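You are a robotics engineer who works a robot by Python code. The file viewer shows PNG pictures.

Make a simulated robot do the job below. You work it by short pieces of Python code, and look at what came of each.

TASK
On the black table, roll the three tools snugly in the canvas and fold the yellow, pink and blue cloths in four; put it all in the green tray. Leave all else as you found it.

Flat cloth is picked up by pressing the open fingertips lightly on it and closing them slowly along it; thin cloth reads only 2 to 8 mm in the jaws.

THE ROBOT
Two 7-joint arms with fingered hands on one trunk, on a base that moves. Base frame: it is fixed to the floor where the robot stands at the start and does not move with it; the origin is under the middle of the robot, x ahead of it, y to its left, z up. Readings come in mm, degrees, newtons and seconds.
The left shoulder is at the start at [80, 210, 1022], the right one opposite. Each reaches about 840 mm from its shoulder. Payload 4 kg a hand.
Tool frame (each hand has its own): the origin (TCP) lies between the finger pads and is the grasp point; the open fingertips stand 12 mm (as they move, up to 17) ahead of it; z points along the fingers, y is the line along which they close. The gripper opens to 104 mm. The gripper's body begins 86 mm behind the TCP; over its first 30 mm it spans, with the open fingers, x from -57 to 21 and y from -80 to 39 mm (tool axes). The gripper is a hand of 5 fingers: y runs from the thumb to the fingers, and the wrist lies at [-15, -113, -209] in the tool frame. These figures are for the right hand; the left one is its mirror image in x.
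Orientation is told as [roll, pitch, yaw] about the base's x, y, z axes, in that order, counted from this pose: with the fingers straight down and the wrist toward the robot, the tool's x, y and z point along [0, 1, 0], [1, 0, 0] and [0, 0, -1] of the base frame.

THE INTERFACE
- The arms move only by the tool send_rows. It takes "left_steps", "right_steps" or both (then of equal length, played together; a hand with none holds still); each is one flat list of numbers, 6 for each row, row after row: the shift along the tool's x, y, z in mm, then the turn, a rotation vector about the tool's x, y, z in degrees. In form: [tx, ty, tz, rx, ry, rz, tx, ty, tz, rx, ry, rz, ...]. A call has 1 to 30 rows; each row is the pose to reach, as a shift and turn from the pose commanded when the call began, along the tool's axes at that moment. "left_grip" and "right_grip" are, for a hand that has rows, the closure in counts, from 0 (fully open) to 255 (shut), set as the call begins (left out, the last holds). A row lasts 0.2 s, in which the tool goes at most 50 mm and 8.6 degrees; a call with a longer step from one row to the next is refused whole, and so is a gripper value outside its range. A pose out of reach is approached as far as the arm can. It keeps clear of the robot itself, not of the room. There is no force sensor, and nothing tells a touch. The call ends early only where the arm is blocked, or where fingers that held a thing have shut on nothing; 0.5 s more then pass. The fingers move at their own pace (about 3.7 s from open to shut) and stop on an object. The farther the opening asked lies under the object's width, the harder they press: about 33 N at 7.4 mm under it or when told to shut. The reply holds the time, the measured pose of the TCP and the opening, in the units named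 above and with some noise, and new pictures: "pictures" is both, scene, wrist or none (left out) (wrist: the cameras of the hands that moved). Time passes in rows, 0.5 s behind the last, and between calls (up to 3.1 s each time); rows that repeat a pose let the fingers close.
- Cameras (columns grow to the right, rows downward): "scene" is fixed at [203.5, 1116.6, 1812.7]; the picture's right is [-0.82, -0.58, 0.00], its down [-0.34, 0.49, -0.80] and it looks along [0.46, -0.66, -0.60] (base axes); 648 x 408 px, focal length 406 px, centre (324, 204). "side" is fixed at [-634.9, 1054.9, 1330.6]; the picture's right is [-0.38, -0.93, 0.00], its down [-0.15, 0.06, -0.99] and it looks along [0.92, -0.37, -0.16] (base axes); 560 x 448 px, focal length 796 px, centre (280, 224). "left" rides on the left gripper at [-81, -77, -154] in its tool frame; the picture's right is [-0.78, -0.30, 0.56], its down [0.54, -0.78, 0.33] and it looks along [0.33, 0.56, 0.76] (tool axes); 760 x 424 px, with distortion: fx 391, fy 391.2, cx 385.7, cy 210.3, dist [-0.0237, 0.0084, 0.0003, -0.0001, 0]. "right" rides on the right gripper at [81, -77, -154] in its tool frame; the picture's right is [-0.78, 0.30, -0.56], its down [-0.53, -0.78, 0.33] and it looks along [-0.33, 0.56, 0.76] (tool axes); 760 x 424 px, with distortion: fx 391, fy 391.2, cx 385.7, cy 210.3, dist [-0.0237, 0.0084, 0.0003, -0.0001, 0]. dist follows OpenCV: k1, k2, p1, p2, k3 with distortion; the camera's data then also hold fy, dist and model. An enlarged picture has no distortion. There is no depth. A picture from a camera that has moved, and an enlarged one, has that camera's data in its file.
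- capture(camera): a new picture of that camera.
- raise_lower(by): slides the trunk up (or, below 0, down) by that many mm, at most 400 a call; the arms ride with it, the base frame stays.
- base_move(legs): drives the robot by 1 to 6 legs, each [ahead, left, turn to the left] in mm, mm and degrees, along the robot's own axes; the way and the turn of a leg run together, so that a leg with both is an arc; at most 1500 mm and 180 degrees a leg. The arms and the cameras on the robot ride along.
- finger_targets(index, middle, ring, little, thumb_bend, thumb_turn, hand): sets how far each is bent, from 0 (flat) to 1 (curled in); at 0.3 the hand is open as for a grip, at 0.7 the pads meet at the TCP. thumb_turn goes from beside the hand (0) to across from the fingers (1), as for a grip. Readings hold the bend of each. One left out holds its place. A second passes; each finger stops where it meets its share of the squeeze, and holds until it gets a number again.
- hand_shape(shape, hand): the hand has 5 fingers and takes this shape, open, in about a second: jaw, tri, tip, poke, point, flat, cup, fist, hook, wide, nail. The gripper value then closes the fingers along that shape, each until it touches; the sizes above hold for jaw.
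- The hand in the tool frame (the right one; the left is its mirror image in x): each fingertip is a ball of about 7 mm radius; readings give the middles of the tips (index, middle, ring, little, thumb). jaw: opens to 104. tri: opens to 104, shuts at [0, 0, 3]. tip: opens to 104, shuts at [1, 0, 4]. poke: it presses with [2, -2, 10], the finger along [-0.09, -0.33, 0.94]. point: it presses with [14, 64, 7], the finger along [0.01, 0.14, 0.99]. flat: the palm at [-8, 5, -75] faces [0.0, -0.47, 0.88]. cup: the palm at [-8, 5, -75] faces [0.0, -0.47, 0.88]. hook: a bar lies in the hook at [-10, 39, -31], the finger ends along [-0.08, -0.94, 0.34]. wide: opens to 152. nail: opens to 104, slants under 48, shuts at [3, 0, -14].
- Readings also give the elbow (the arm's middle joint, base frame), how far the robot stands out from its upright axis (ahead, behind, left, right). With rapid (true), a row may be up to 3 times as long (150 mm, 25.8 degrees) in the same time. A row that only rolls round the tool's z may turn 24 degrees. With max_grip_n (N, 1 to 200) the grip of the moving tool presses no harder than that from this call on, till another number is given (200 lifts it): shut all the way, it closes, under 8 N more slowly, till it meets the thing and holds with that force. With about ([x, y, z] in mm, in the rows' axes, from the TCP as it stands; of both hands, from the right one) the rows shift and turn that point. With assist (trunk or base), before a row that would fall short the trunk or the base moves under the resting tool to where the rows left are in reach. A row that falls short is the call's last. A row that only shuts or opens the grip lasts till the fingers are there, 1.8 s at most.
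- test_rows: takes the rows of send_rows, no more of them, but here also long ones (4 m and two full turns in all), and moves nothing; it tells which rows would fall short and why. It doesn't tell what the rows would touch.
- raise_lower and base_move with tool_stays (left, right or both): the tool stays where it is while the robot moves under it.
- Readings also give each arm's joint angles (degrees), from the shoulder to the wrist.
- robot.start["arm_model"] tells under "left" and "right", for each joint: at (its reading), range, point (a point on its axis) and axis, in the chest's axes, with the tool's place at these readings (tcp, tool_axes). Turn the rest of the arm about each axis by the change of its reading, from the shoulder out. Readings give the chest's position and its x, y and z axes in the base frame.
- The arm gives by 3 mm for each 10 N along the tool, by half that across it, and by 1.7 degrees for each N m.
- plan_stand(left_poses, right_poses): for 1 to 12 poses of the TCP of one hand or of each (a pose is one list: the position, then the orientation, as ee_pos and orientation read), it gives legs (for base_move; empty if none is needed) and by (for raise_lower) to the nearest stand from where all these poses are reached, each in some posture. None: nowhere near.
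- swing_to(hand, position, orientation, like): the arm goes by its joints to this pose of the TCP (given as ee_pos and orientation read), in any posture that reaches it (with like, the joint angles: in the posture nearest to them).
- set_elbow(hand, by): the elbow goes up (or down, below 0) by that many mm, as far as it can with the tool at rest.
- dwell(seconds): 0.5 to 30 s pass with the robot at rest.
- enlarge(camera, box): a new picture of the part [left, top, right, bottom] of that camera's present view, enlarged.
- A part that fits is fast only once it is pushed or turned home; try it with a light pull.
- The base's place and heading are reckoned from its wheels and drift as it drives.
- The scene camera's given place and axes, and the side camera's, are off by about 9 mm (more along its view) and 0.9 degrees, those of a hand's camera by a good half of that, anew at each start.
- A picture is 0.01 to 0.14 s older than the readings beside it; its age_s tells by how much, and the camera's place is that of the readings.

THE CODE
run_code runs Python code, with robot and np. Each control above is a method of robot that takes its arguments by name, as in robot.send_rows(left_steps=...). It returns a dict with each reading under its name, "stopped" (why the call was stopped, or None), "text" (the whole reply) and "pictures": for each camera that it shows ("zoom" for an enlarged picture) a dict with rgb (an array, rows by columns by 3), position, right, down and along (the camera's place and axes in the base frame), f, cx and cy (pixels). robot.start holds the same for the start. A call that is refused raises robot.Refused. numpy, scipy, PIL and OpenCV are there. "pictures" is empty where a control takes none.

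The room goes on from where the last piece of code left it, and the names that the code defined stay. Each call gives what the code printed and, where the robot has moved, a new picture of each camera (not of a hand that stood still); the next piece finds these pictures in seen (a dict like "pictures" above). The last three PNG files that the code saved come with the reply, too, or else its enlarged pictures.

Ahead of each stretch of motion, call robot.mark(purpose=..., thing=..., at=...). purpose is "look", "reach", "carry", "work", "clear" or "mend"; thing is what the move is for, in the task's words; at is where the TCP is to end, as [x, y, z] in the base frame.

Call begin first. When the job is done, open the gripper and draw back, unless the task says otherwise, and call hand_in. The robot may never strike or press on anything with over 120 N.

Request:
begin()

```text
The code runs in /workdir/runs/start0.
t: 0.0
left_ee_pos: [339.5, 507.7, 966.8]
left_orientation: [-0.1, 0.0, 0.0]
left_opening: 103.8
left_shape: jaw
left_bend: [0.3, 0.3, 0.3, 0.3, 0.3, 0.97]
left_fingertips: [[-5.5, 58.0, 3.1], [11.1, 59.4, 3.9], [27.8, 60.2, -0.7], [43.0, 56.9, -19.3], [0.4, -58.9, 2.3]]
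left_joint angles: [96.7, 78.3, -40.3, 94.8, 85.7, -103.1, -8.7]
left_elbow: [33.0, 497.0, 946.0]
right_ee_pos: [343.8, -276.2, 961.5]
right_orientation: [-0.1, 0.0, 0.0]
right_opening: 103.6
right_shape: jaw
right_bend: [0.3, 0.3, 0.3, 0.3, 0.3, 0.97]
right_fingertips: [[5.7, 58.4, 3.0], [-10.7, 59.0, 4.0], [-28.1, 58.8, -0.4], [-43.1, 57.0, -18.4], [0.2, -59.2, 2.5]]
right_joint angles: [-39.3, 104.8, 51.0, 128.3, -88.1, -111.1, -86.7]
right_elbow: [297.0, -12.0, 1086.0]
trunk travel left (down, up): [-397.0, 443.0]
robot x, y, heading: [-0.2, -0.6, -0.1]
stands out: [420.0, 270.0, 570.0, 340.0]
chest position: [1.7, 1.5, 1021.9]
chest axes: [[1.0, 0.0, -0.0017], [0.0, 1.0, -0.0015], [0.0017, 0.0015, 1.0]]
at 0 s; pictures: scene, right, left, side
```

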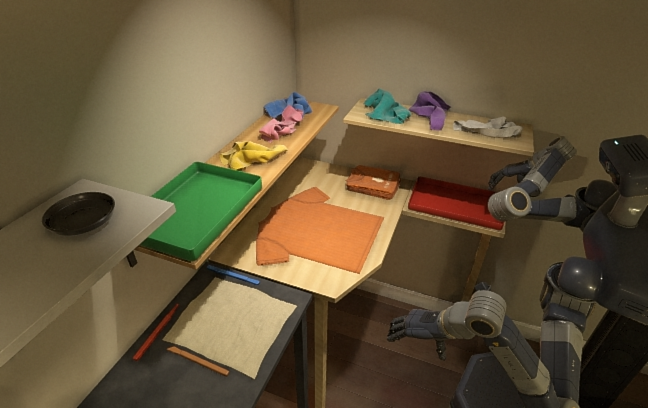

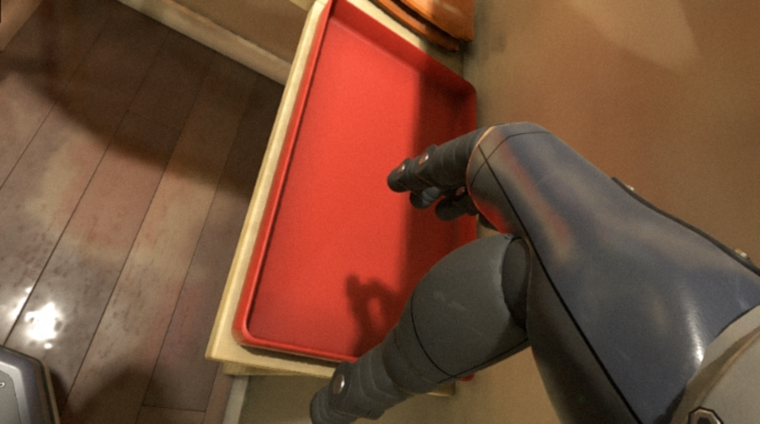

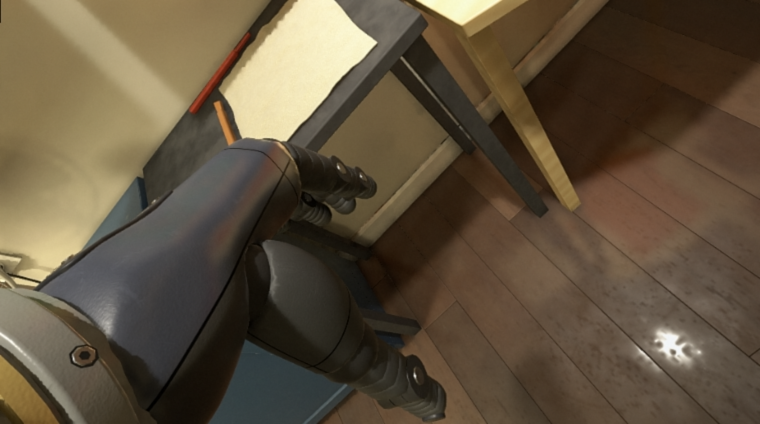

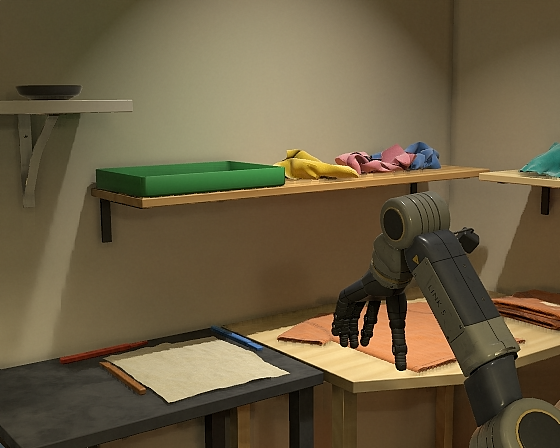

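```python
import json, os
from PIL import Image
S=robot.start
print(S.keys())
print(S['arm_model'])
for k,p in S['pictures'].items():
    print(k,{a:(b if a!='rgb' else b.shape) for a,b in p.items()})
r1=robot.enlarge(camera='scene',box=[100,240,330,400])
r2=robot.enlarge(camera='scene',box=[120,80,350,280])
r3=robot.enlarge(camera='side',box=[20,300,340,448])
for i,r in enumerate([r1,r2,r3]):
    z=r['pictures']['zoom']; print({a:(b if a!='rgb' else b.shape) for a,b in z.items()})
    Image.fromarray(z['rgb']).save(f'z{i}.png')
```

```text
dict_keys(['stopped', 'text', 't', 'left_ee_pos', 'left_orientation', 'left_opening', 'left_shape', 'left_bend', 'left_fingertips', 'left_joint angles', 'left_elbow', 'right_ee_pos', 'right_orientation', 'right_opening', 'right_shape', 'right_bend', 'right_fingertips', 'right_joint angles', 'right_elbow', 'trunk travel left (down, up)', 'robot x, y, heading', 'stands out', 'chest position', 'chest axes', 'pictures', 'arm_model'])
{'left': {'at': [96.7, 78.34, -40.35, 94.82, 85.66, -103.06, -8.65], 'range': [[-107.0, 107.0], [-66.0, 124.0], [-147.0, 147.0], [2.0, 147.0], [-164.0, 164.0], [-115.0, 115.0], [-172.0, 172.0]], 'point': [[78.2, 208.4, 70.5], [78.3, 208.5, 0.5], [68.0, 296.0, -17.5], [31.7, 495.8, -74.7], [93.5, 490.0, 1.2], [222.2, 519.5, 156.7], [264.5, 519.6, 100.9]], 'axis': [[-0.0017, -0.0015, 1.0], [0.9932, 0.1166, 0.0018], [0.1139, -0.973, 0.2009], [0.7732, -0.0402, -0.6329], [-0.6312, -0.1449, -0.762], [0.1195, -0.9888, 0.0891], [-0.604, -0.0012, 0.797]], 'slides': [False, False, False, False, False, False, False], 'tcp': [336.3, 504.8, -52.3], 'tool_axes': [[0.0004, 1.0, 0.0018], [1.0, -0.0004, 0.0027], [0.0027, 0.0018, -1.0]]}, 'right': {'at': [-39.25, 104.8, 50.99, 128.25, -88.1, -111.14, -86.69], 'range': [[-107.0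, 107.0], [-66.0, 124.0], [-147.0, 147.0], [2.0, 147.0], [-164.0, 164.0], [-115.0, 115.0], [-172.0, 172.0]], 'point': [[78.2, -211.6, 69.9], [78.3, -211.5, -0.1], [145.6, -156.5, 23.1], [295.4, -14.0, 65.0], [262.3, -104.3, 84.0], [226.5, -294.4, 148.9], [268.7, -294.3, 93.1]], 'axis': [[0.0017, 0.0015, -1.0], [0.6327, -0.7744, -0.0001], [0.7482, 0.6114, 0.2576], [0.5532, -0.3607, -0.7509], [-0.1757, -0.9316, 0.3181], [-0.7955, -0.056, -0.6034], [0.6043, 0.0011, -0.7968]], 'slides': [False, False, False, False, False, False, False], 'tcp': [340.6, -279.1, -60.0], 'tool_axes': [[0.0007, 1.0, 0.0019], [1.0, -0.0007, 0.0031], [0.0031, 0.0019, -1.0]]}}
scene {'position': array([ 203.5, 1116.6, 1812.7]), 'right': array([-0.8179, -0.5754,  0.    ]), 'down': array([-0.3445,  0.4897, -0.8009]), 'along': array([ 0.4609, -0.6551, -0.5987]), 'f': 406.2, 'cx': 324.0, 'cy': 204.0, 'age_s': 0.104, 'rgb': (408, 648, 3)}
right {'position': array([ 266.7, -195.2, 1115.4]), 'right': array([ 0.2953, -0.7754,  0.558 ]), 'down': array([-0.777 , -0.5348, -0.332 ]), 'along': array([ 0.5559, -0.3356, -0.7605]), 'f': 391.0, 'cx': 385.7, 'cy': 210.3, 'fy': 391.2, 'dist': array([-0.0237,  0.0084,  0.0003, -0.0001,  0.    ]), 'model': 'radial', 'age_s': 0.114, 'rgb': (424, 760, 3)}
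left {'position': array([ 262.9,  426.7, 1120.9]), 'right': array([-0.2962, -0.7768, -0.5557]), 'down': array([-0.7768,  0.5344, -0.3331]), 'along': array([ 0.5558,  0.333 , -0.7618]), 'f': 391.0, 'cx': 385.7, 'cy': 210.3, 'fy': 391.2, 'dist': array([-0.0237,  0.0084,  0.0003, -0.0001,  0.    ]), 'model': 'radial', 'age_s': 0.091, 'rgb': (424, 760, 3)}
side {'position': array([-634.9, 1054.9, 1330.6]), 'right': array([-0.3762, -0.9265,  0.    ]), 'down': array([-0.146 ,  0.0593, -0.9875]), 'along': array([ 0.915 , -0.3715, -0.1576]), 'f': 795.9, 'cx': 280.0, 'cy': 224.0, 'age_s': 0.096, 'rgb': (448, 560, 3)}
{'position': array([ 203.5, 1116.6, 1812.7]), 'right': array([-0.8179, -0.5754,  0.    ]), 'down': array([-0.3445,  0.4897, -0.8009]), 'along': array([ 0.4609, -0.6551, -0.5987]), 'f': 1035.7, 'cx': 602.0, 'cy': -91.8, 'age_s': 0.104, 'rgb': (408, 648, 3)}
{'position': array([ 203.5, 1116.6, 1812.7]), 'right': array([-0.8179, -0.5754,  0.    ]), 'down': array([-0.3445,  0.4897, -0.8009]), 'along': array([ 0.4609, -0.6551, -0.5987]), 'f': 828.6, 'cx': 505.6, 'cy': 253.0, 'age_s': 0.104, 'rgb': (408, 648, 3)}
{'position': array([-634.9, 1054.9, 1330.6]), 'right': array([-0.3762, -0.9265,  0.    ]), 'down': array([-0.146 ,  0.0593, -0.9875]), 'along': array([ 0.915 , -0.3715, -0.1576]), 'f': 1392.7, 'cx': 455.0, 'cy': 56.0, 'age_s': 0.096, 'rgb': (448, 560, 3)}
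at 0 s; pictures: z0.png, z1.png, z2.png
```

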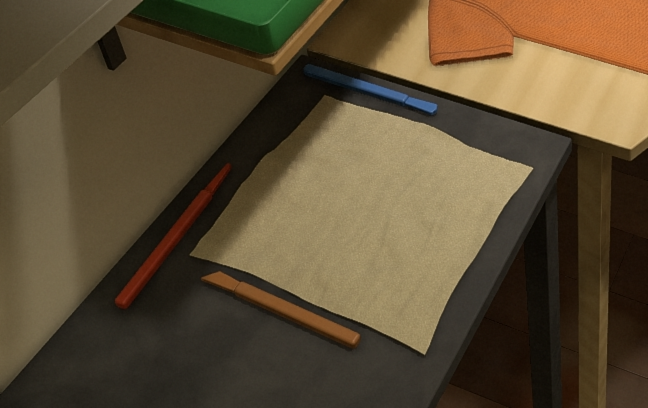

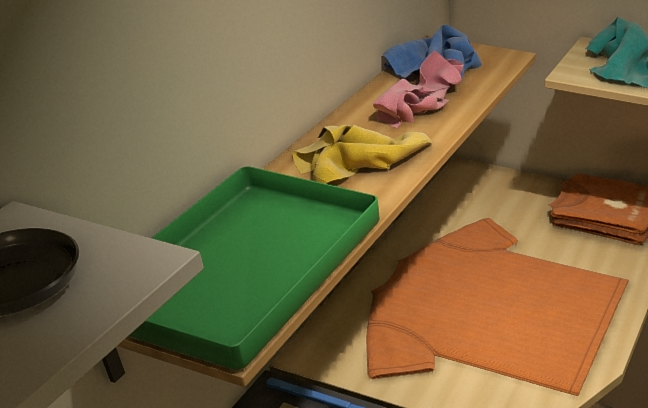

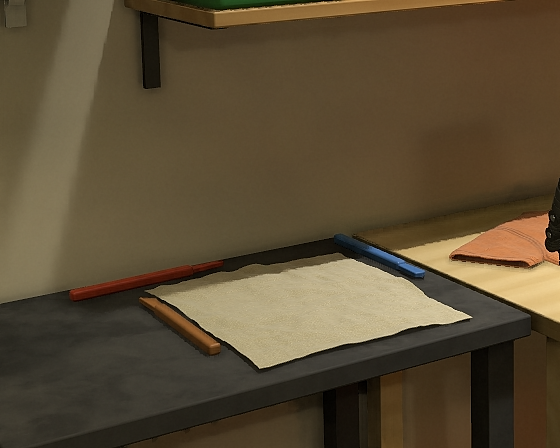

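```python
import cv2
from scipy.spatial.transform import Rotation as Rot
np.set_printoptions(precision=1,suppress=True,linewidth=160)
def ray(p,u,v):
    x=(u-p['cx'])/p['f']; y=(v-p['cy'])/p.get('fy',p['f'])
    if 'dist' in p and p['dist'] is not None:
        K=np.array([[p['f'],0,p['cx']],[0,p['fy'],p['cy']],[0,0,1]])
        x,y=cv2.undistortPoints(np.array([[[u,v]]],float),K,np.array(p['dist']))[0,0]
    d=x*np.array(p['right'])+y*np.array(p['down'])+np.array(p['along'])
    return np.array(p['position'],float),d/np.linalg.norm(d)
def onz(p,u,v,z):
    o,d=ray(p,u,v); return o+d*(z-o[2])/d[2]
def tri(*obs):
    A=np.zeros((3,3));b=np.zeros(3);R=[]
    for p,u,v in obs:
        o,d=ray(p,u,v);M=np.eye(3)-np.outer(d,d);A+=M;b+=M@o;R.append((o,M))
    X=np.linalg.solve(A,b)
    return X,[round(float(np.linalg.norm(M@(X-o))),1) for o,M in R]
def proj(p,X):
    d=np.array(X,float)-p['position']; z=d@p['along'];x=d@p['right']/z;y=d@p['down']/z
    if 'dist' in p and p['dist'] is not None:
        k1,k2,p1,p2,k3=p['dist'];r2=x*x+y*y;f=1+k1*r2+k2*r2*r2
        x,y=x*f+2*p1*x*y+p2*(r2+2*x*x),y*f+p1*(r2+2*y*y)+2*p2*x*y
    return np.array([p['cx']+p['f']*x,p['cy']+p.get('fy',p['f'])*y])
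Z0,Z1,Z2=[r['pictures']['zoom'] for r in (r1,r2,r3)]
for n,a,b in [('canvas nearR',(533,168),(472,317)),('canvas nearL',(425,354),(259,368)),('canvas farL',(191,255),(146,290)),('canvas farR',(325,96),(345,254)),('table corner',(571,139),(531,316)),('table farR',(303,55),(345,235)),('red end',(120,303),(72,294)),('red tip',(228,166),(222,263)),('orange end',(357,340),(216,347)),('orange tip',(203,280),(140,299)),('blue end',(306,68),(337,238)),('blue tip',(436,108),(422,273))]:
    print(n,*tri((Z0,*a),(Z2,*b)))
r4=robot.enlarge(camera='side',box=[80,130,300,260]);Z3=r4['pictures']['zoom']
r5=robot.enlarge(camera='side',box=[260,120,500,230]);Z4=r5['pictures']['zoom']
r6=robot.enlarge(camera='scene',box=[210,85,340,175]);Z5=r6['pictures']['zoom']
for i,z in enumerate([Z3,Z4,Z5]): Image.fromarray(z['rgb']).save(f'z{i}.png')
```

```text
canvas nearR [752.4 477.3 789.9] [6.6, 6.6]
canvas nearL [693.5 736.4 791.2] [5.3, 5.3]
canvas farL [996.7 799.5 787.4] [6.0, 6.0]
canvas farR [1061.5  532.7  780.3] [10.3, 10.3]
table corner [744.6 408.1 783.9] [7.3, 7.3]
table farR [1142.1  502.8  782.5] [6.1, 6.1]
red end [1007.3  884.1  790.2] [5.4, 5.4]
red tip [1065.5  691.8  787.7] [6.4, 6.4]
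orange end [761.9 766.3 793.6] [6.0, 6.0]
orange tip [956.3 813.3 790.8] [6.0, 6.0]
blue end [1114.   522.2  788.6] [5.2, 5.2]
blue tip [916.  475.1 792.4] [6.1, 6.1]
at 0 s; pictures: z0.png, z1.png, z2.png
```

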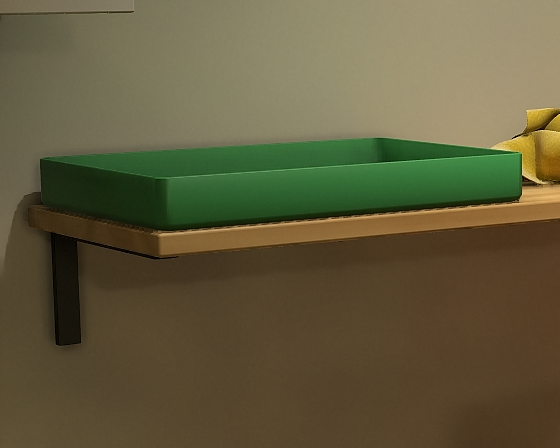

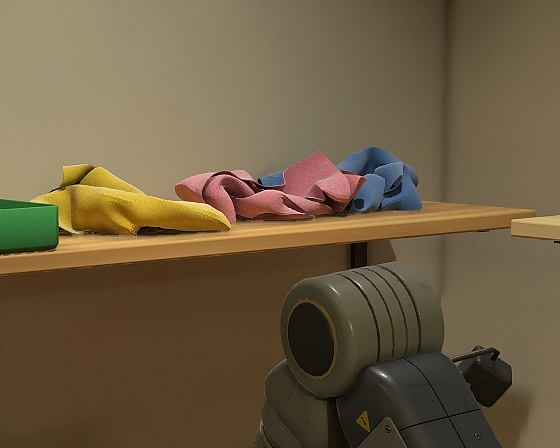

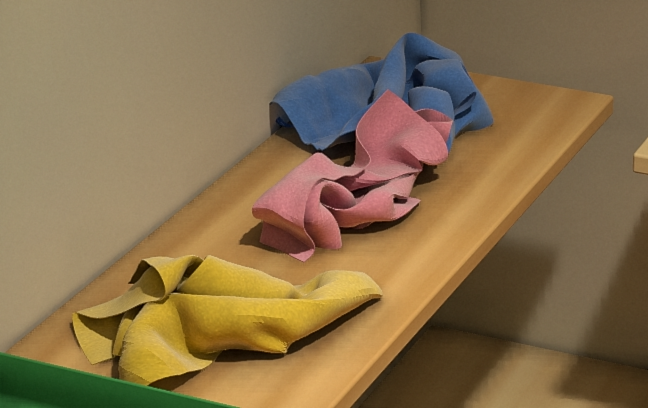

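```python
SC=S['pictures']['scene'];SD=S['pictures']['side']
for n,a,b in [('shelf near-left top',(Z1,244,376),(Z3,159,233)),('tray nearL rim',(Z1,239,349),(Z3,163,178)),('tray nearR rim',(Z1,378,198),(Z3,521,153)),('tray farR rim',(Z1,246,168),(Z3,380,138)),('shelf near-right',(Z5,612,96),(Z4,536,210)),('upper shelf corner',(Z1,199,252),(SD,132,99)),('shelf2 corner',(Z1,545,80),(Z4,512,220)),
  ('yellow tip',(Z5,382,293),(Z4,231,227)),('pink top',(Z5,388,91),(Z4,319,151)),('blue top',(Z5,412,34),(Z4,374,147)),('pink left',(Z5,253,209),(Z4,176,187)),('wood table corner',(SC,335,297),(SD,353,382)),('bracket bottom',(Z0,117,67),(Z2,152,88))]:
    print(n,*tri(a,b))
th=np.radians(13.4)
r4=robot.enlarge(camera='scene',box=[0,150,330,408]);Z6=r4['pictures']['zoom']
Image.fromarray(Z6['rgb']).save('z0.png')
im=Image.fromarray(S['pictures']['left']['rgb']).resize((1520,848),Image.LANCZOS);im.save('z1.png')
Image.fromarray(S['pictures']['scene']['rgb']).resize((1296,816),Image.LANCZOS).save('z2.png')
```

```text
shelf near-left top [ 827.6  740.1 1142.7] [2.1, 2.1]
tray nearL rim [ 827.4  736.8 1182.7] [2.9, 2.9]
tray nearR rim [ 908.1  420.9 1183.4] [3.4, 3.4]
tray farR rim [1124.6  470.7 1181.5] [3.2, 3.2]
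shelf near-right [1056.8 -208.  1142.8] [7.2, 7.2]
upper shelf corner [ 825.8  754.2 1326.3] [1.7, 1.7]
shelf2 corner [ 973.9 -116.  1142.4] [7.2, 7.2]
yellow tip [ 990.6  202.8 1147.3] [4.8, 4.8]
pink top [1123.7   26.8 1210.9] [4.8, 4.8]
blue top [1185.1  -81.2 1210.1] [4.3, 4.3]
pink left [1116.6  201.3 1178.2] [4.2, 4.2]
wood table corner [677.  375.  783.6] [5.5, 5.5]
bracket bottom [1074.8  769.6 1019. ] [5.0, 5.0]
at 0 s; pictures: z0.png, z1.png, z2.png
```

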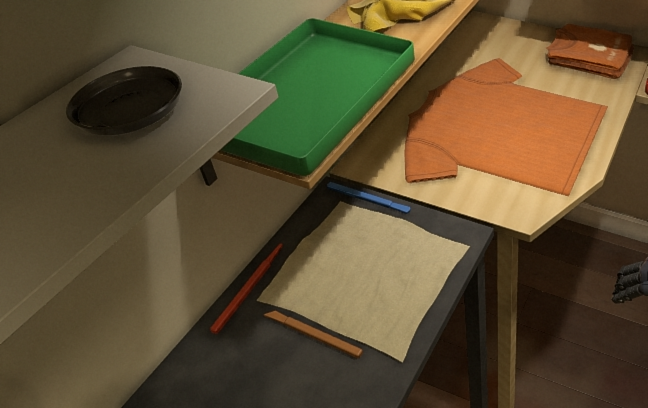

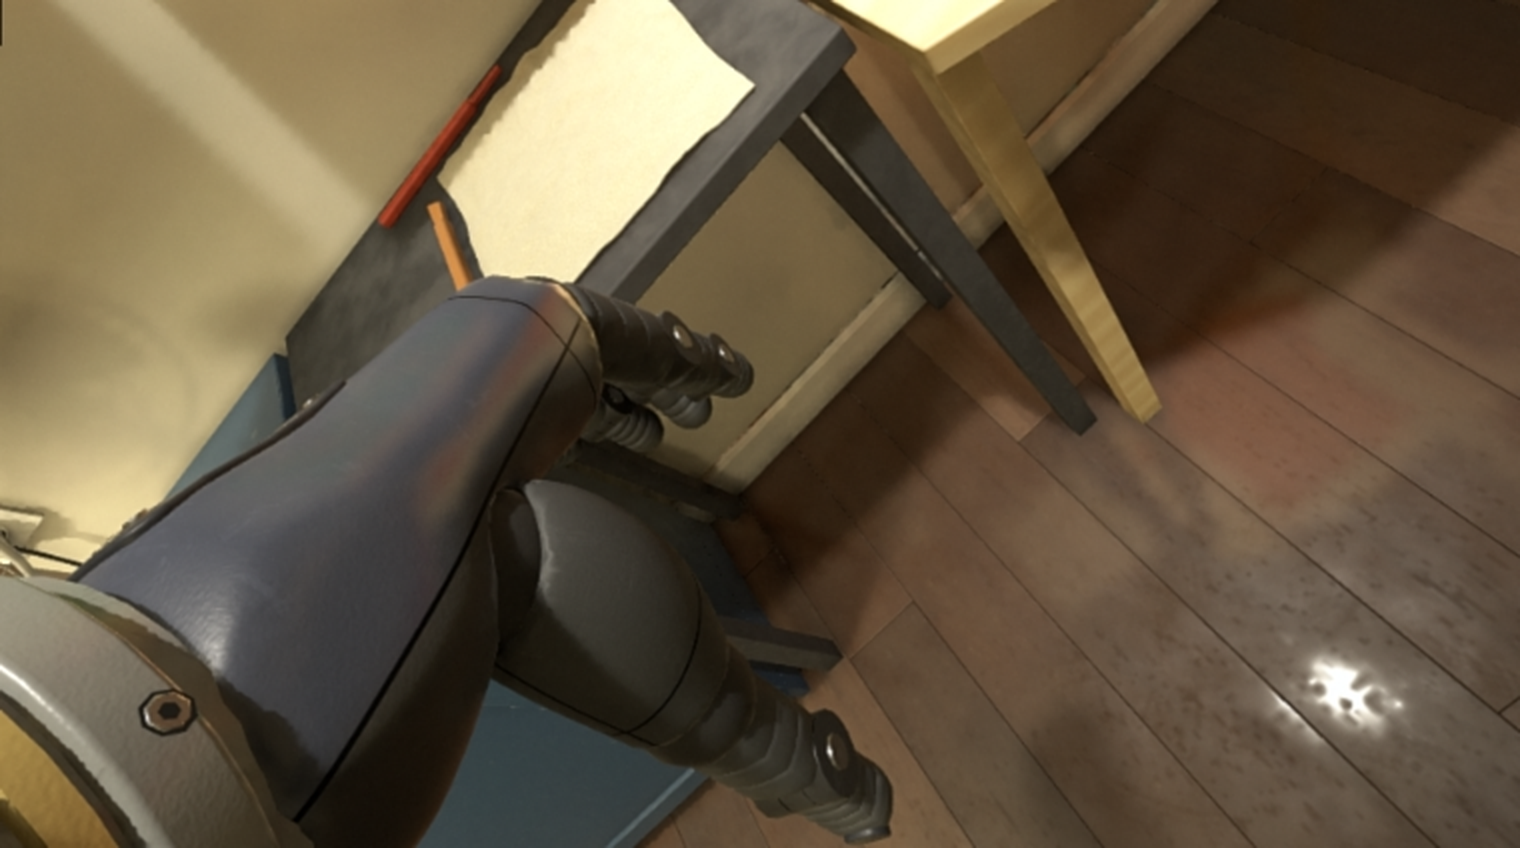

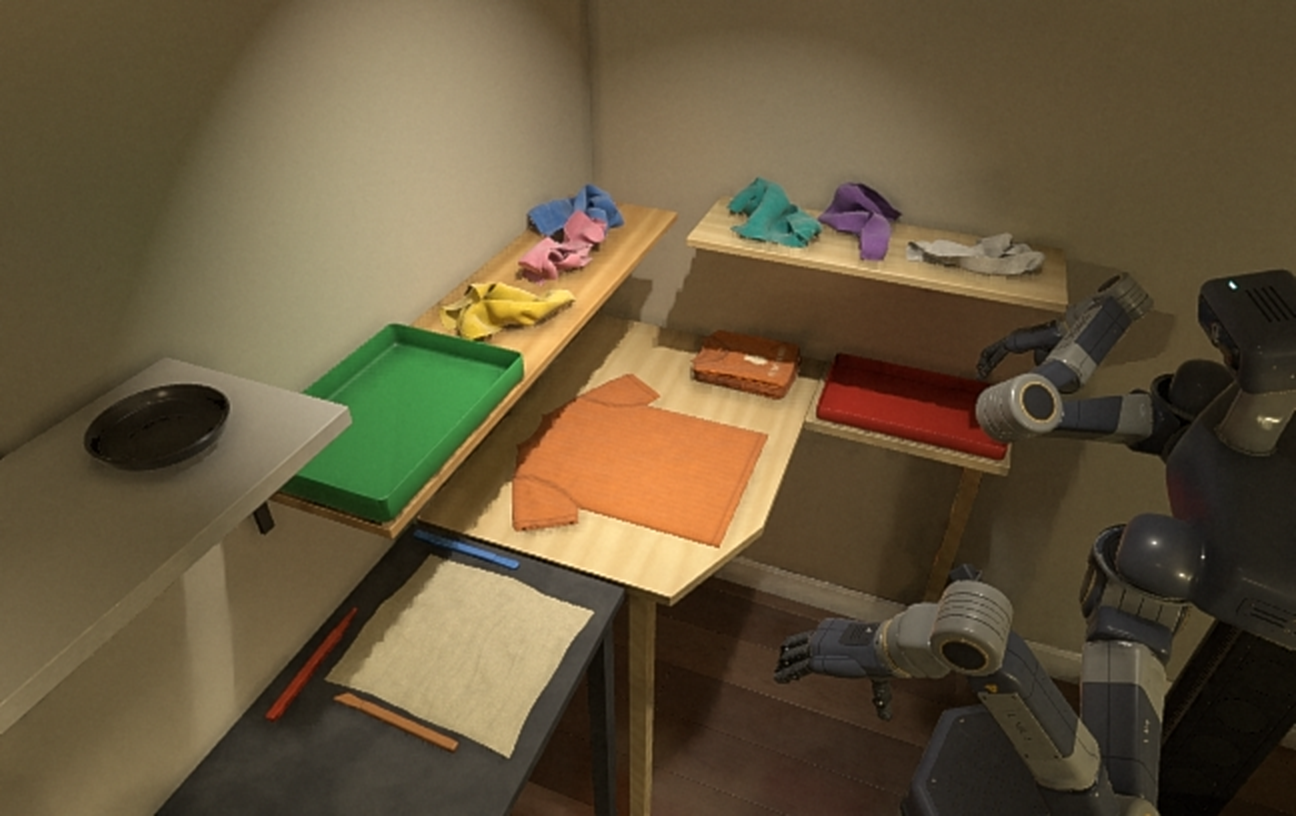

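```python
def zoom(cam,box,name=None):
    z=robot.enlarge(camera=cam,box=[float(b) for b in box])['pictures']['zoom']
    if name: Image.fromarray(z['rgb']).save(name)
    return z
ZA=zoom('scene',[130,300,238,385],'z0.png')
ZB=zoom('side',[55,325,175,410],'z1.png')
ZC=zoom('side',[190,305,284,370],'z2.png')
PL=S['pictures']['left']
print('far left corner',onz(PL,143,171,783), 'near R corner',onz(PL,421,14,783),'canvas nearR',onz(PL,376.5,43,785),'canvas farL',onz(PL,220,89,785))
for uv in [(162,816),(512,816),(0,0)]:
    print(onz(SC,uv[0]/2,uv[1]/2,783))
```

```text
far left corner [ 991.4 1106.3  783. ] near R corner [746.1 422.8 783. ] canvas nearR [760.2 494.2 785. ] canvas farL [1000.6  823.6  785. ]
[1003.  1049.8  783. ]
[640.5 794.8 783. ]
[ 6944.8 -1200.3   783. ]
at 0 s; pictures: z0.png, z1.png, z2.png
```

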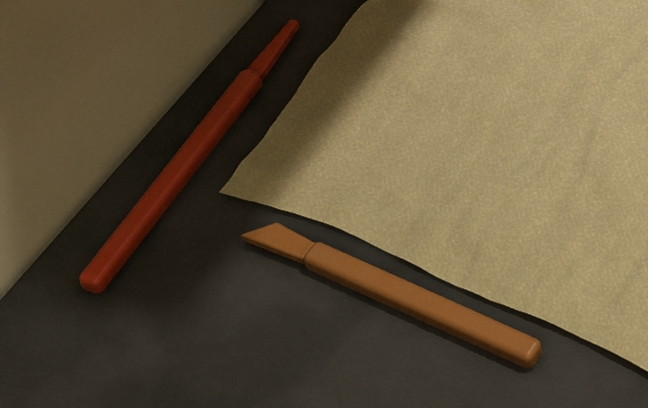

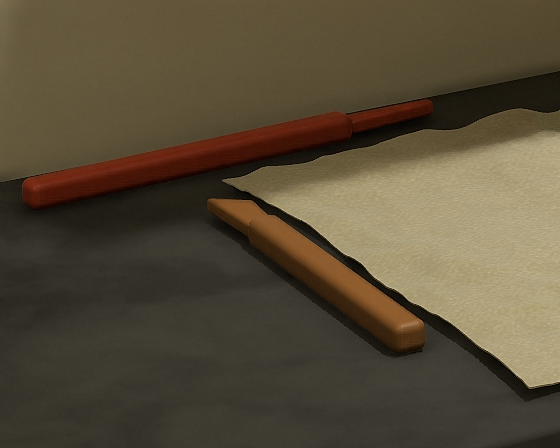

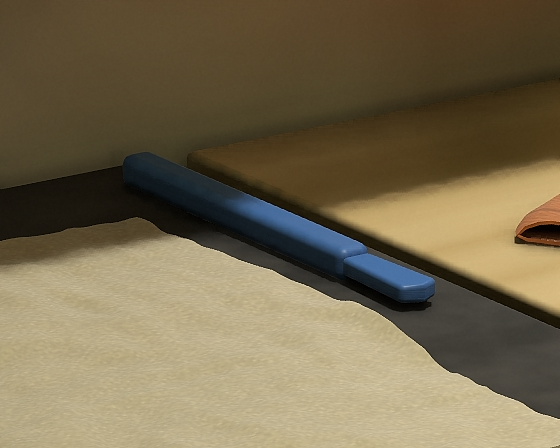

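```python
R0=np.array([[0,1,0],[1,0,0],[0,0,-1]],float).T
def Rof(o): return Rot.from_euler('xyz',o,degrees=True).as_matrix()@R0
def ori(R): return Rot.from_matrix(R@R0.T).as_euler('xyz',degrees=True)
def tips(st,h): return np.array(st[h+'_ee_pos'])+np.array(st[h+'_fingertips'])@Rof(st[h+'_orientation']).T
def draw(z,pts,name,rad=None,scale=2,col=(0,255,255)):
    im=cv2.resize(np.ascontiguousarray(z['rgb']),None,fx=scale,fy=scale,interpolation=cv2.INTER_CUBIC)
    for X in pts:
        uv=proj(z,X)*scale; d=(np.array(X)-z['position'])@z['along']
        r=3 if rad is None else rad*z['f']/d*scale
        cv2.circle(im,(int(round(uv[0])),int(round(uv[1]))),int(round(r)),col,1,cv2.LINE_AA)
    if name: Image.fromarray(im).save(name)
    return im
def bright(z,g=0.6):
    z=dict(z); z['rgb']=(255*(z['rgb']/255.)**g).astype(np.uint8); return z
CA=zoom('scene',[370,295,478,363]);CB=zoom('side',[320,285,425,375]);CC=zoom('scene',[465,140,573,208])
draw(bright(CA),tips(S,'left'),'z0.png',7);draw(bright(CB),tips(S,'left'),'z1.png',7);draw(bright(CC),tips(S,'right'),'z2.png',7)
for z,h in((CA,'left'),(CB,'left'),(CC,'right')): print([ (proj(z,X)*2).round(0).tolist() for X in tips(S,h)])
```

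```text
[[398.0, 430.0], [354.0, 485.0], [315.0, 528.0], [305.0, 534.0], [933.0, 744.0]]
[[451.0, 566.0], [349.0, 581.0], [248.0, 563.0], [168.0, 461.0], [809.0, 802.0]]
[[357.0, 563.0], [370.0, 541.0], [391.0, 504.0], [426.0, 436.0], [760.0, 681.0]]
at 0 s; pictures: z0.png, z1.png, z2.png
```

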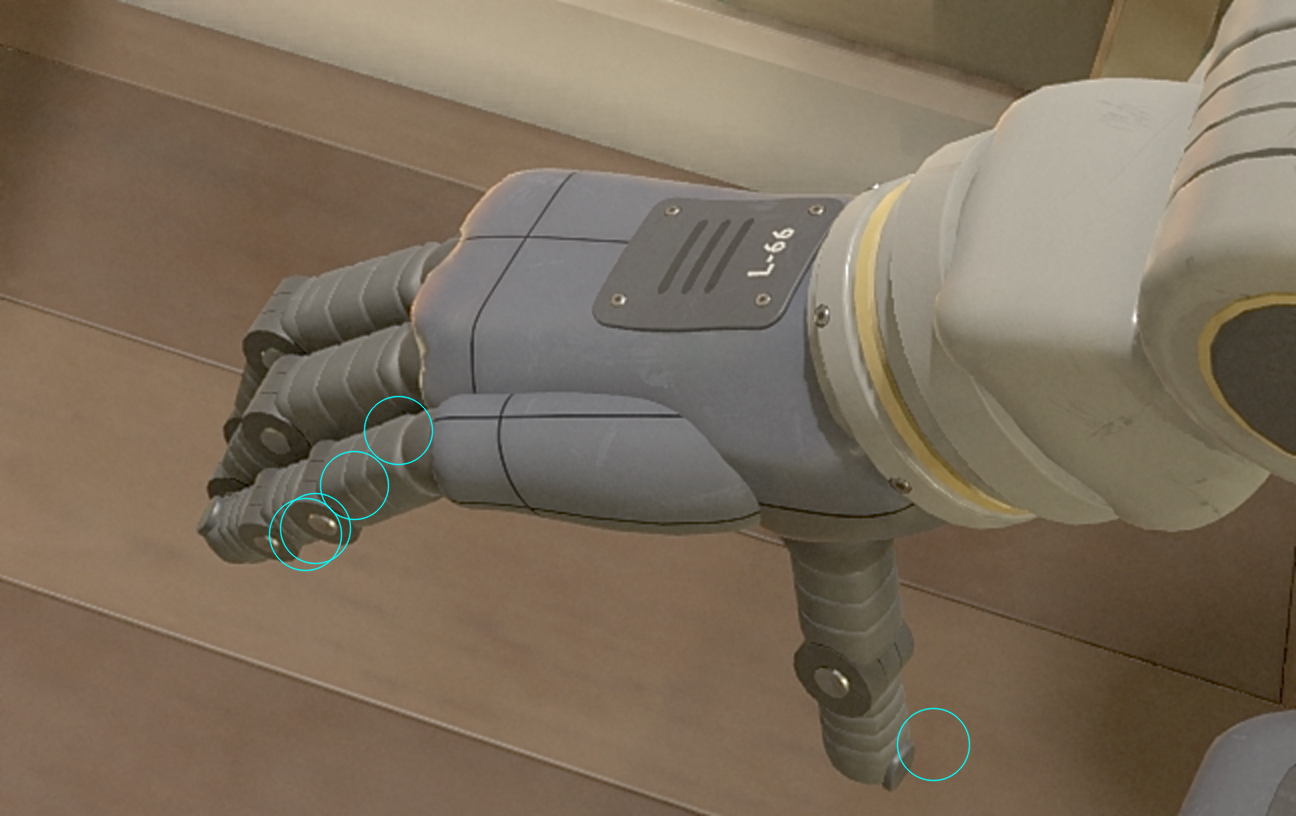

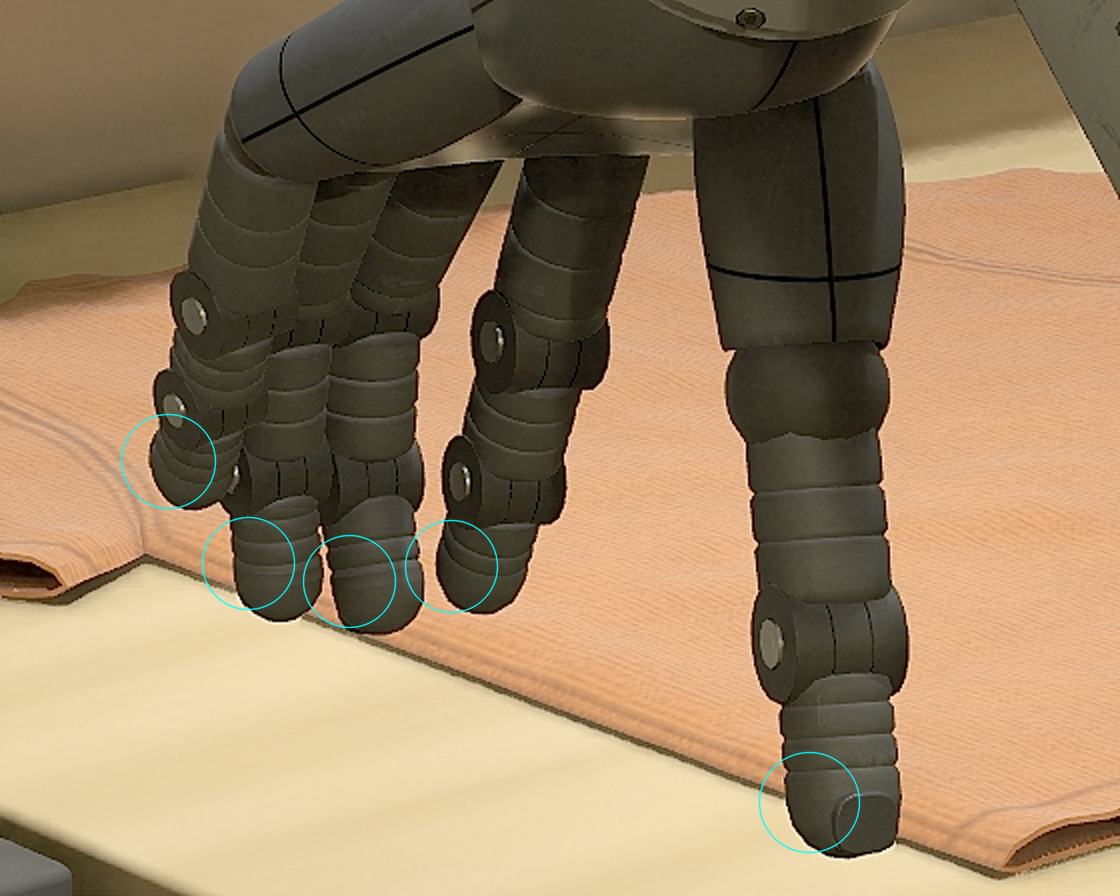

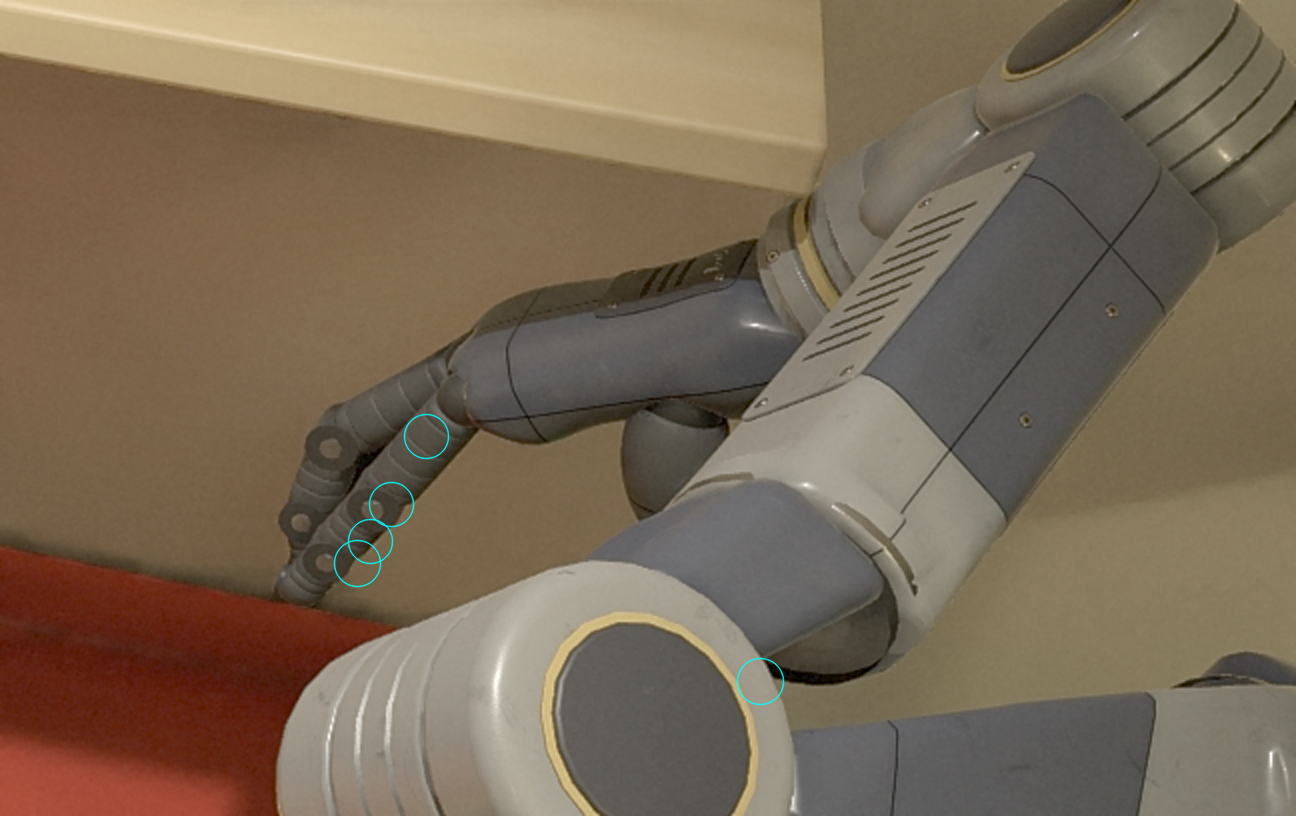

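```python
HL=zoom('left',[250,130,520,424]);HR=zoom('right',[240,130,510,424])
draw(bright(HL),tips(S,'left'),'z0.png',7);draw(bright(HR),tips(S,'right'),'z1.png',7)
for z,h in((HL,'left'),(HR,'right')): print([ (proj(z,X)*2).round(0).tolist() for X in tips(S,h)],z['f'],z['cx'],z['cy'])
HL2=zoom('left',[130,0,560,240]);draw(bright(HL2,0.8),[],'z2.png')
```

```text
[[705.0, 169.0], [644.0, 211.0], [569.0, 244.0], [451.0, 268.0], [893.0, 813.0]] 556.9 380.9 114.7
[[846.0, 164.0], [905.0, 208.0], [981.0, 247.0], [1097.0, 266.0], [653.0, 809.0]] 556.9 395.3 114.7
at 0 s; pictures: z0.png, z1.png, z2.png
```

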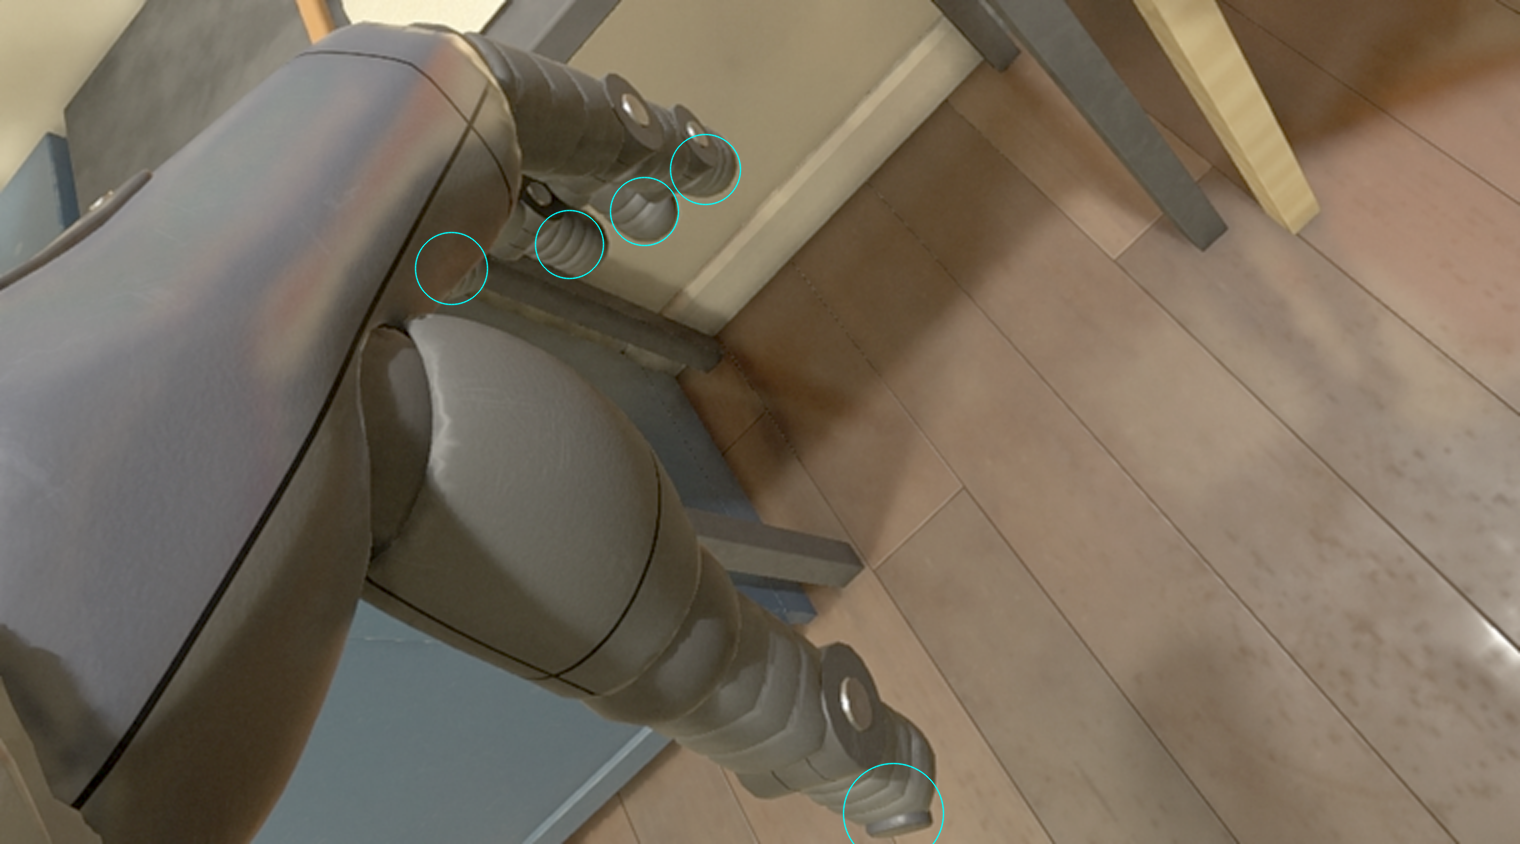

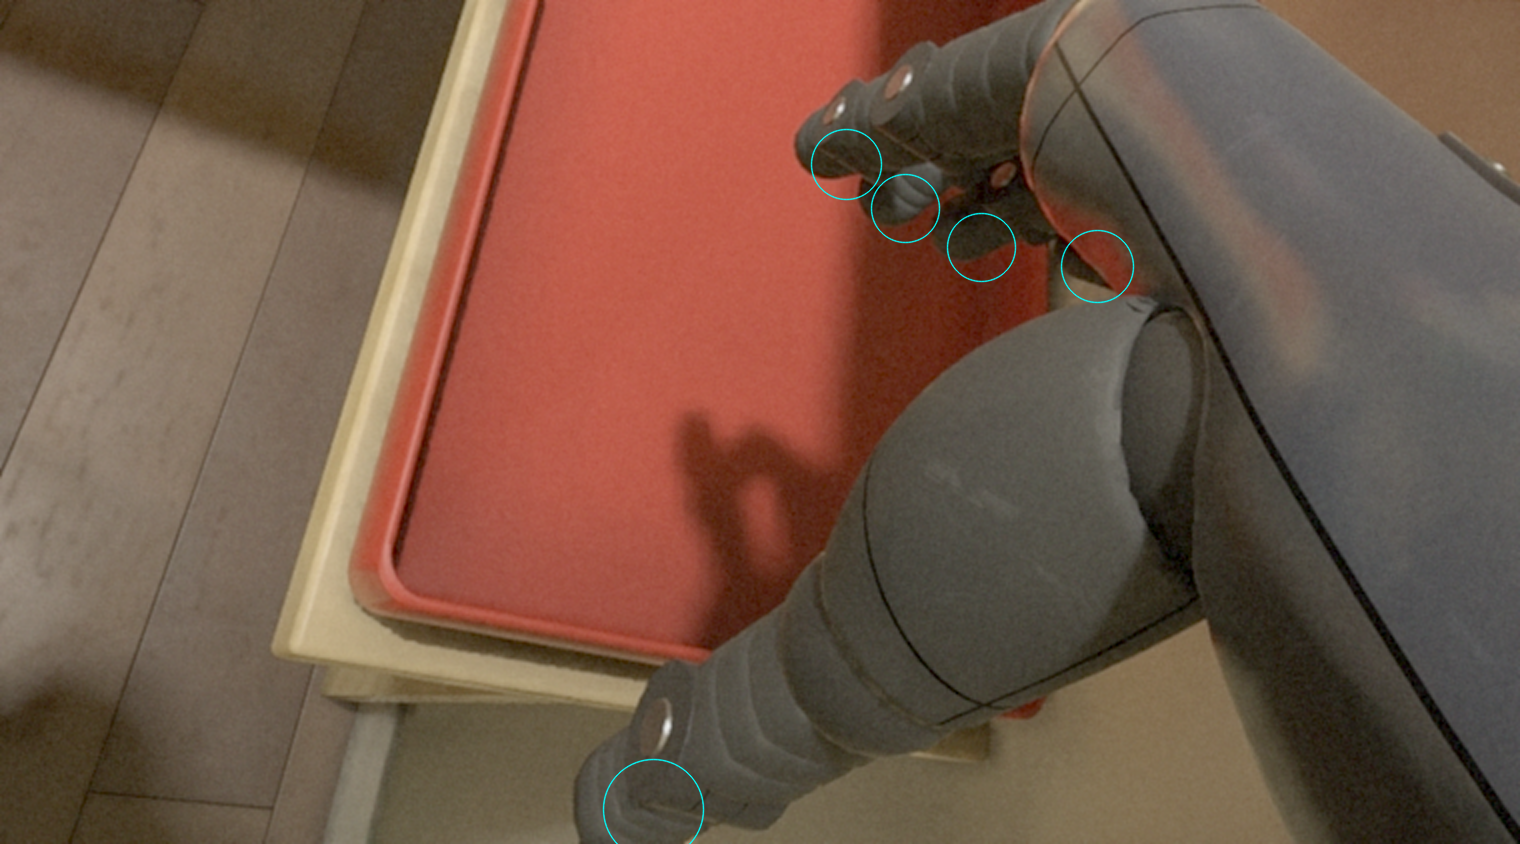

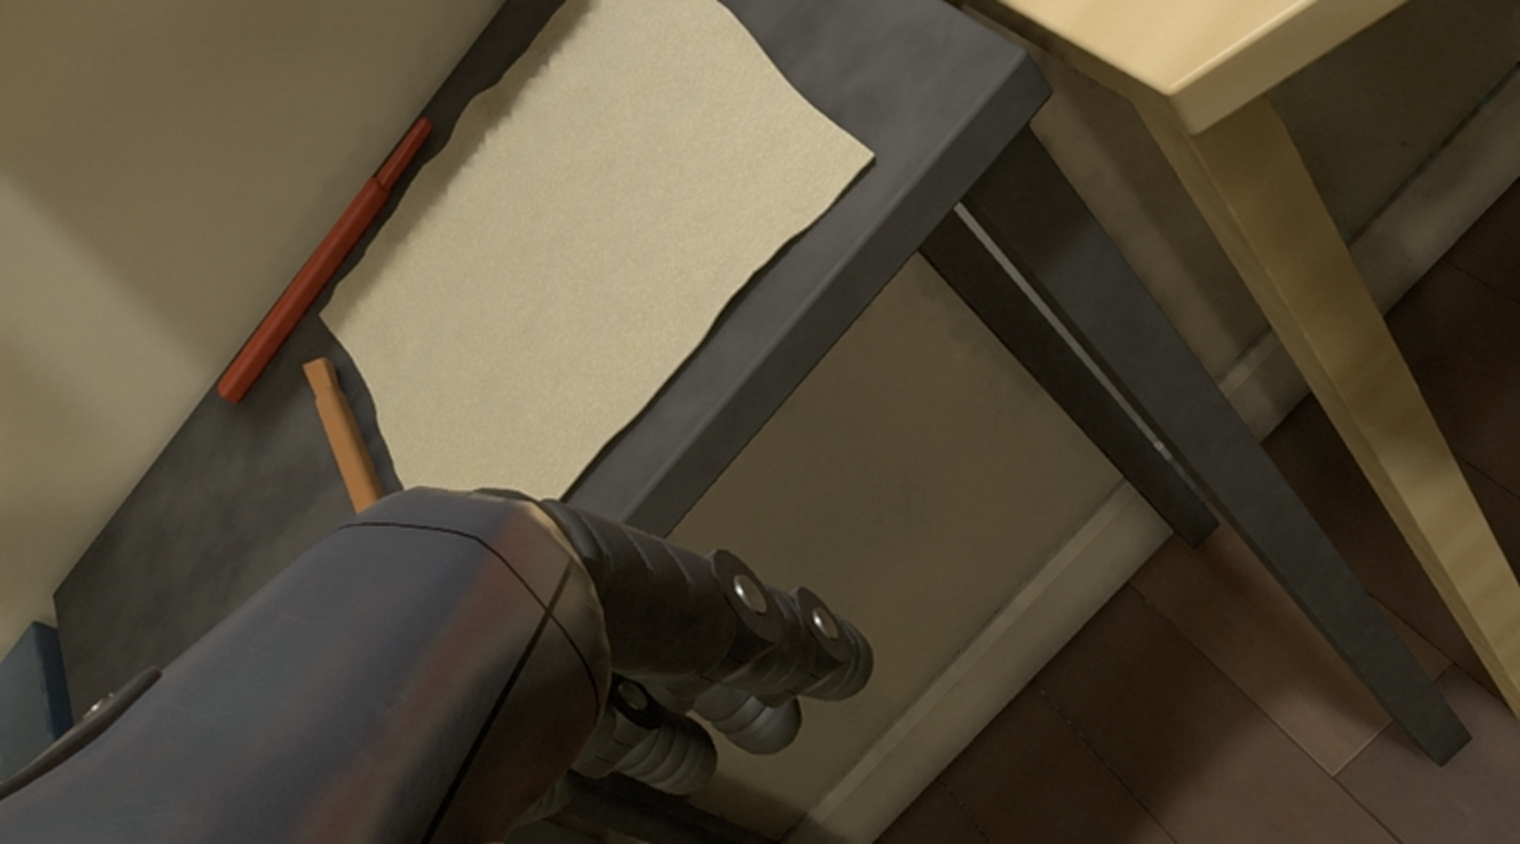

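```python
from scipy.optimize import least_squares
CAMS=['scene','side','left','right']
def corr(p,e):
    q=dict(p); M=np.stack([p['right'],p['down'],p['along']],1); 
    U,_,Vt=np.linalg.svd(M);M=U@Vt
    q['position']=np.array(p['position'])+M@e[:3]; M2=M@Rot.from_rotvec(np.radians(e[3:6])).as_matrix()
    q['right'],q['down'],q['along']=M2[:,0],M2[:,1],M2[:,2]; return q
tl,tr_=tips(S,'left'),tips(S,'right')
KN=[('scene',CA,(862/2,748/2),tl[4],1.2),('scene',CA,(236/2,530/2),tl[3],1.5),('scene',CC,(298/2,582/2),tr_[0],1.5),
('side',CB,(241,285),tl[0],1),('side',CB,(189,294),tl[1],1),('side',CB,(138.5,288.5),tl[2],1),('side',CB,(421,403),tl[4],1),
('left',HL,(352.5,82.5),tl[0],.7),('left',HL,(322.5,104.5),tl[1],.7),('left',HL,(287,121.5),tl[2],.7),('left',HL,(444,397),tl[4],1.5),
('right',HR,(414,72.5),tr_[0],.7),('right',HR,(446.5,96),tr_[1],.7),('right',HR,(483,114),tr_[2],.7),('right',HR,(312.5,400),tr_[4],1.5)]
FE={'cNR':[('scene',Z0,(533,168)),('side',Z2,(472,317)),('left',HL2,(437,77.5))],
'cNL':[('scene',Z0,(425.5,354.5)),('side',ZB,(527,387))],
'cFL':[('scene',ZA,(219,192)),('side',ZB,(222,180)),('left',HL2,(160,158))],
'tNR':[('scene',Z0,(571,139)),('side',Z2,(531,316)),('left',HL2,(513,26.5))],
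'redE':[('scene',ZA,(93,280)),('side',ZB,(32,188)),('left',HL2,(115,195))],
'redT':[('scene',ZA,(292,25)),('side',ZB,(430,105)),('left',HL2,(212.5,61.5))],
'orT':[('scene',ZA,(242,237)),('side',ZB,(207,201)),('left',HL2,(152,183))],
'orE':[('scene',ZA,(533,350)),('side',ZB,(410,328))],
'blE':[('scene',Z0,(307,68)),('side',ZC,(135,158))],
'blT':[('scene',Z0,(436,107)),('side',ZC,(418,287))],
'wood':[('scene',SC,(335,297)),('side',SD,(353,382)),('left',HL2,(585,46.5))],
'shNL':[('scene',Z1,(244,376)),('side',Z3,(159,233))],
'shNR':[('scene',Z5,(612,96)),('side',Z4,(536,210))],
'sh2':[('scene',Z1,(545,80)),('side',Z4,(512,220))],
'trNL':[('scene',Z1,(239,349)),('side',Z3,(163,178))],
'trNR':[('scene',Z1,(378,198)),('side',Z3,(521,153))],
'trFR':[('scene',Z1,(246,168)),('side',Z3,(380,138))],
'up':[('scene',Z1,(199,252)),('side',SD,(132,99))],
'pinkT':[('scene',Z5,(388,91)),('side',Z4,(319,151))],
'yelT':[('scene',Z5,(382,293)),('side',Z4,(231,227))],
'brk':[('scene',Z0,(117,67)),('side',Z2,(152,88))]}
names=list(FE)
X0=[tri(*[(p,*uv) for c,p,uv in FE[n]])[0] for n in names]
def perp(p,uv,X):
    d=(X-p['position'])@p['along']; return (proj(p,X)-np.array(uv))*d/p['f']
def res(x):
    E={c:x[6*i:6*i+6] for i,c in enumerate(CAMS)};P=dict(zip(names,x[24:].reshape(-1,3)));r=[]
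    for c in CAMS:
        s=1 if c in('scene','side') else .55
        r+=list(E[c][:3]/(6*s))+list(E[c][3:]/(.55*s))
    for c,p,uv,X,s in KN: r+=list(perp(corr(p,E[c]),uv,X)/s)
    for n in names:
        s=1.0 if n[0]=='c' else 2.0
        for c,p,uv in FE[n]: r+=list(perp(corr(p,E[c]),uv,P[n])/s)
    r+=[(P['cNR'][2]-P['cNL'][2])/.7,(P['cFL'][2]-P['cNL'][2])/.7,(P['shNL'][2]-P['shNR'][2])/1.5,(P['trNL'][2]-P['trNR'][2])/1.5,(P['trFR'][2]-P['trNR'][2])/1.5]
    return np.array(r)
sol=least_squares(res,np.r_[np.zeros(24),np.ravel(X0)])
ERR={c:sol.x[6*i:6*i+6] for i,c in enumerate(CAMS)};PT=dict(zip(names,sol.x[24:].reshape(-1,3)))
print(sol.cost,len(sol.fun));
for c in CAMS: print(c,ERR[c].round(2).tolist())
a=PT['shNL']-PT['shNR'];TH=np.arctan2(a[1],a[0])-np.pi/2;print(np.degrees(TH))
for n in names: print(n,PT[n])
```

```text
12.51344165297007 157
scene [-0.26, -0.06, -3.28, -0.01, 0.57, -0.48]
side [3.27, 3.93, 3.09, 0.26, -0.3, 0.39]
left [0.28, 0.94, -4.31, 0.09, -0.04, 0.14]
right [2.89, 3.02, 2.43, -0.12, 0.07, 0.03]
13.593778836448017
cNR [730.5 487.6 805.8]
cNL [672.6 741.6 805.7]
cFL [967.5 806.4 805.5]
tNR [722.1 420.6 800.8]
redE [976.5 885.5 808.3]
redT [1030.2  700.8  809.1]
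orT [930.3 818.6 808.7]
orE [740.7 771.7 810.1]
blE [1073.3  536.7  813.6]
blT [889.8 487.3 810. ]
wood [654.4 389.6 800.8]
shNL [ 808.1  745.  1151. ]
shNR [1033.7 -187.7 1151.1]
sh2 [ 953.   -98.3 1150.4]
trNL [ 808.6  741.7 1190.3]
trNR [ 888.5  430.3 1190.5]
trFR [1095.9  482.5 1190.5]
up [ 809.1  758.4 1331.2]
pinkT [1098.5   44.4 1218.4]
yelT [ 968.3  216.6 1155.6]
brk [1044.   776.  1032.3]
at 0 s; pictures: none, as the robot has not moved
```

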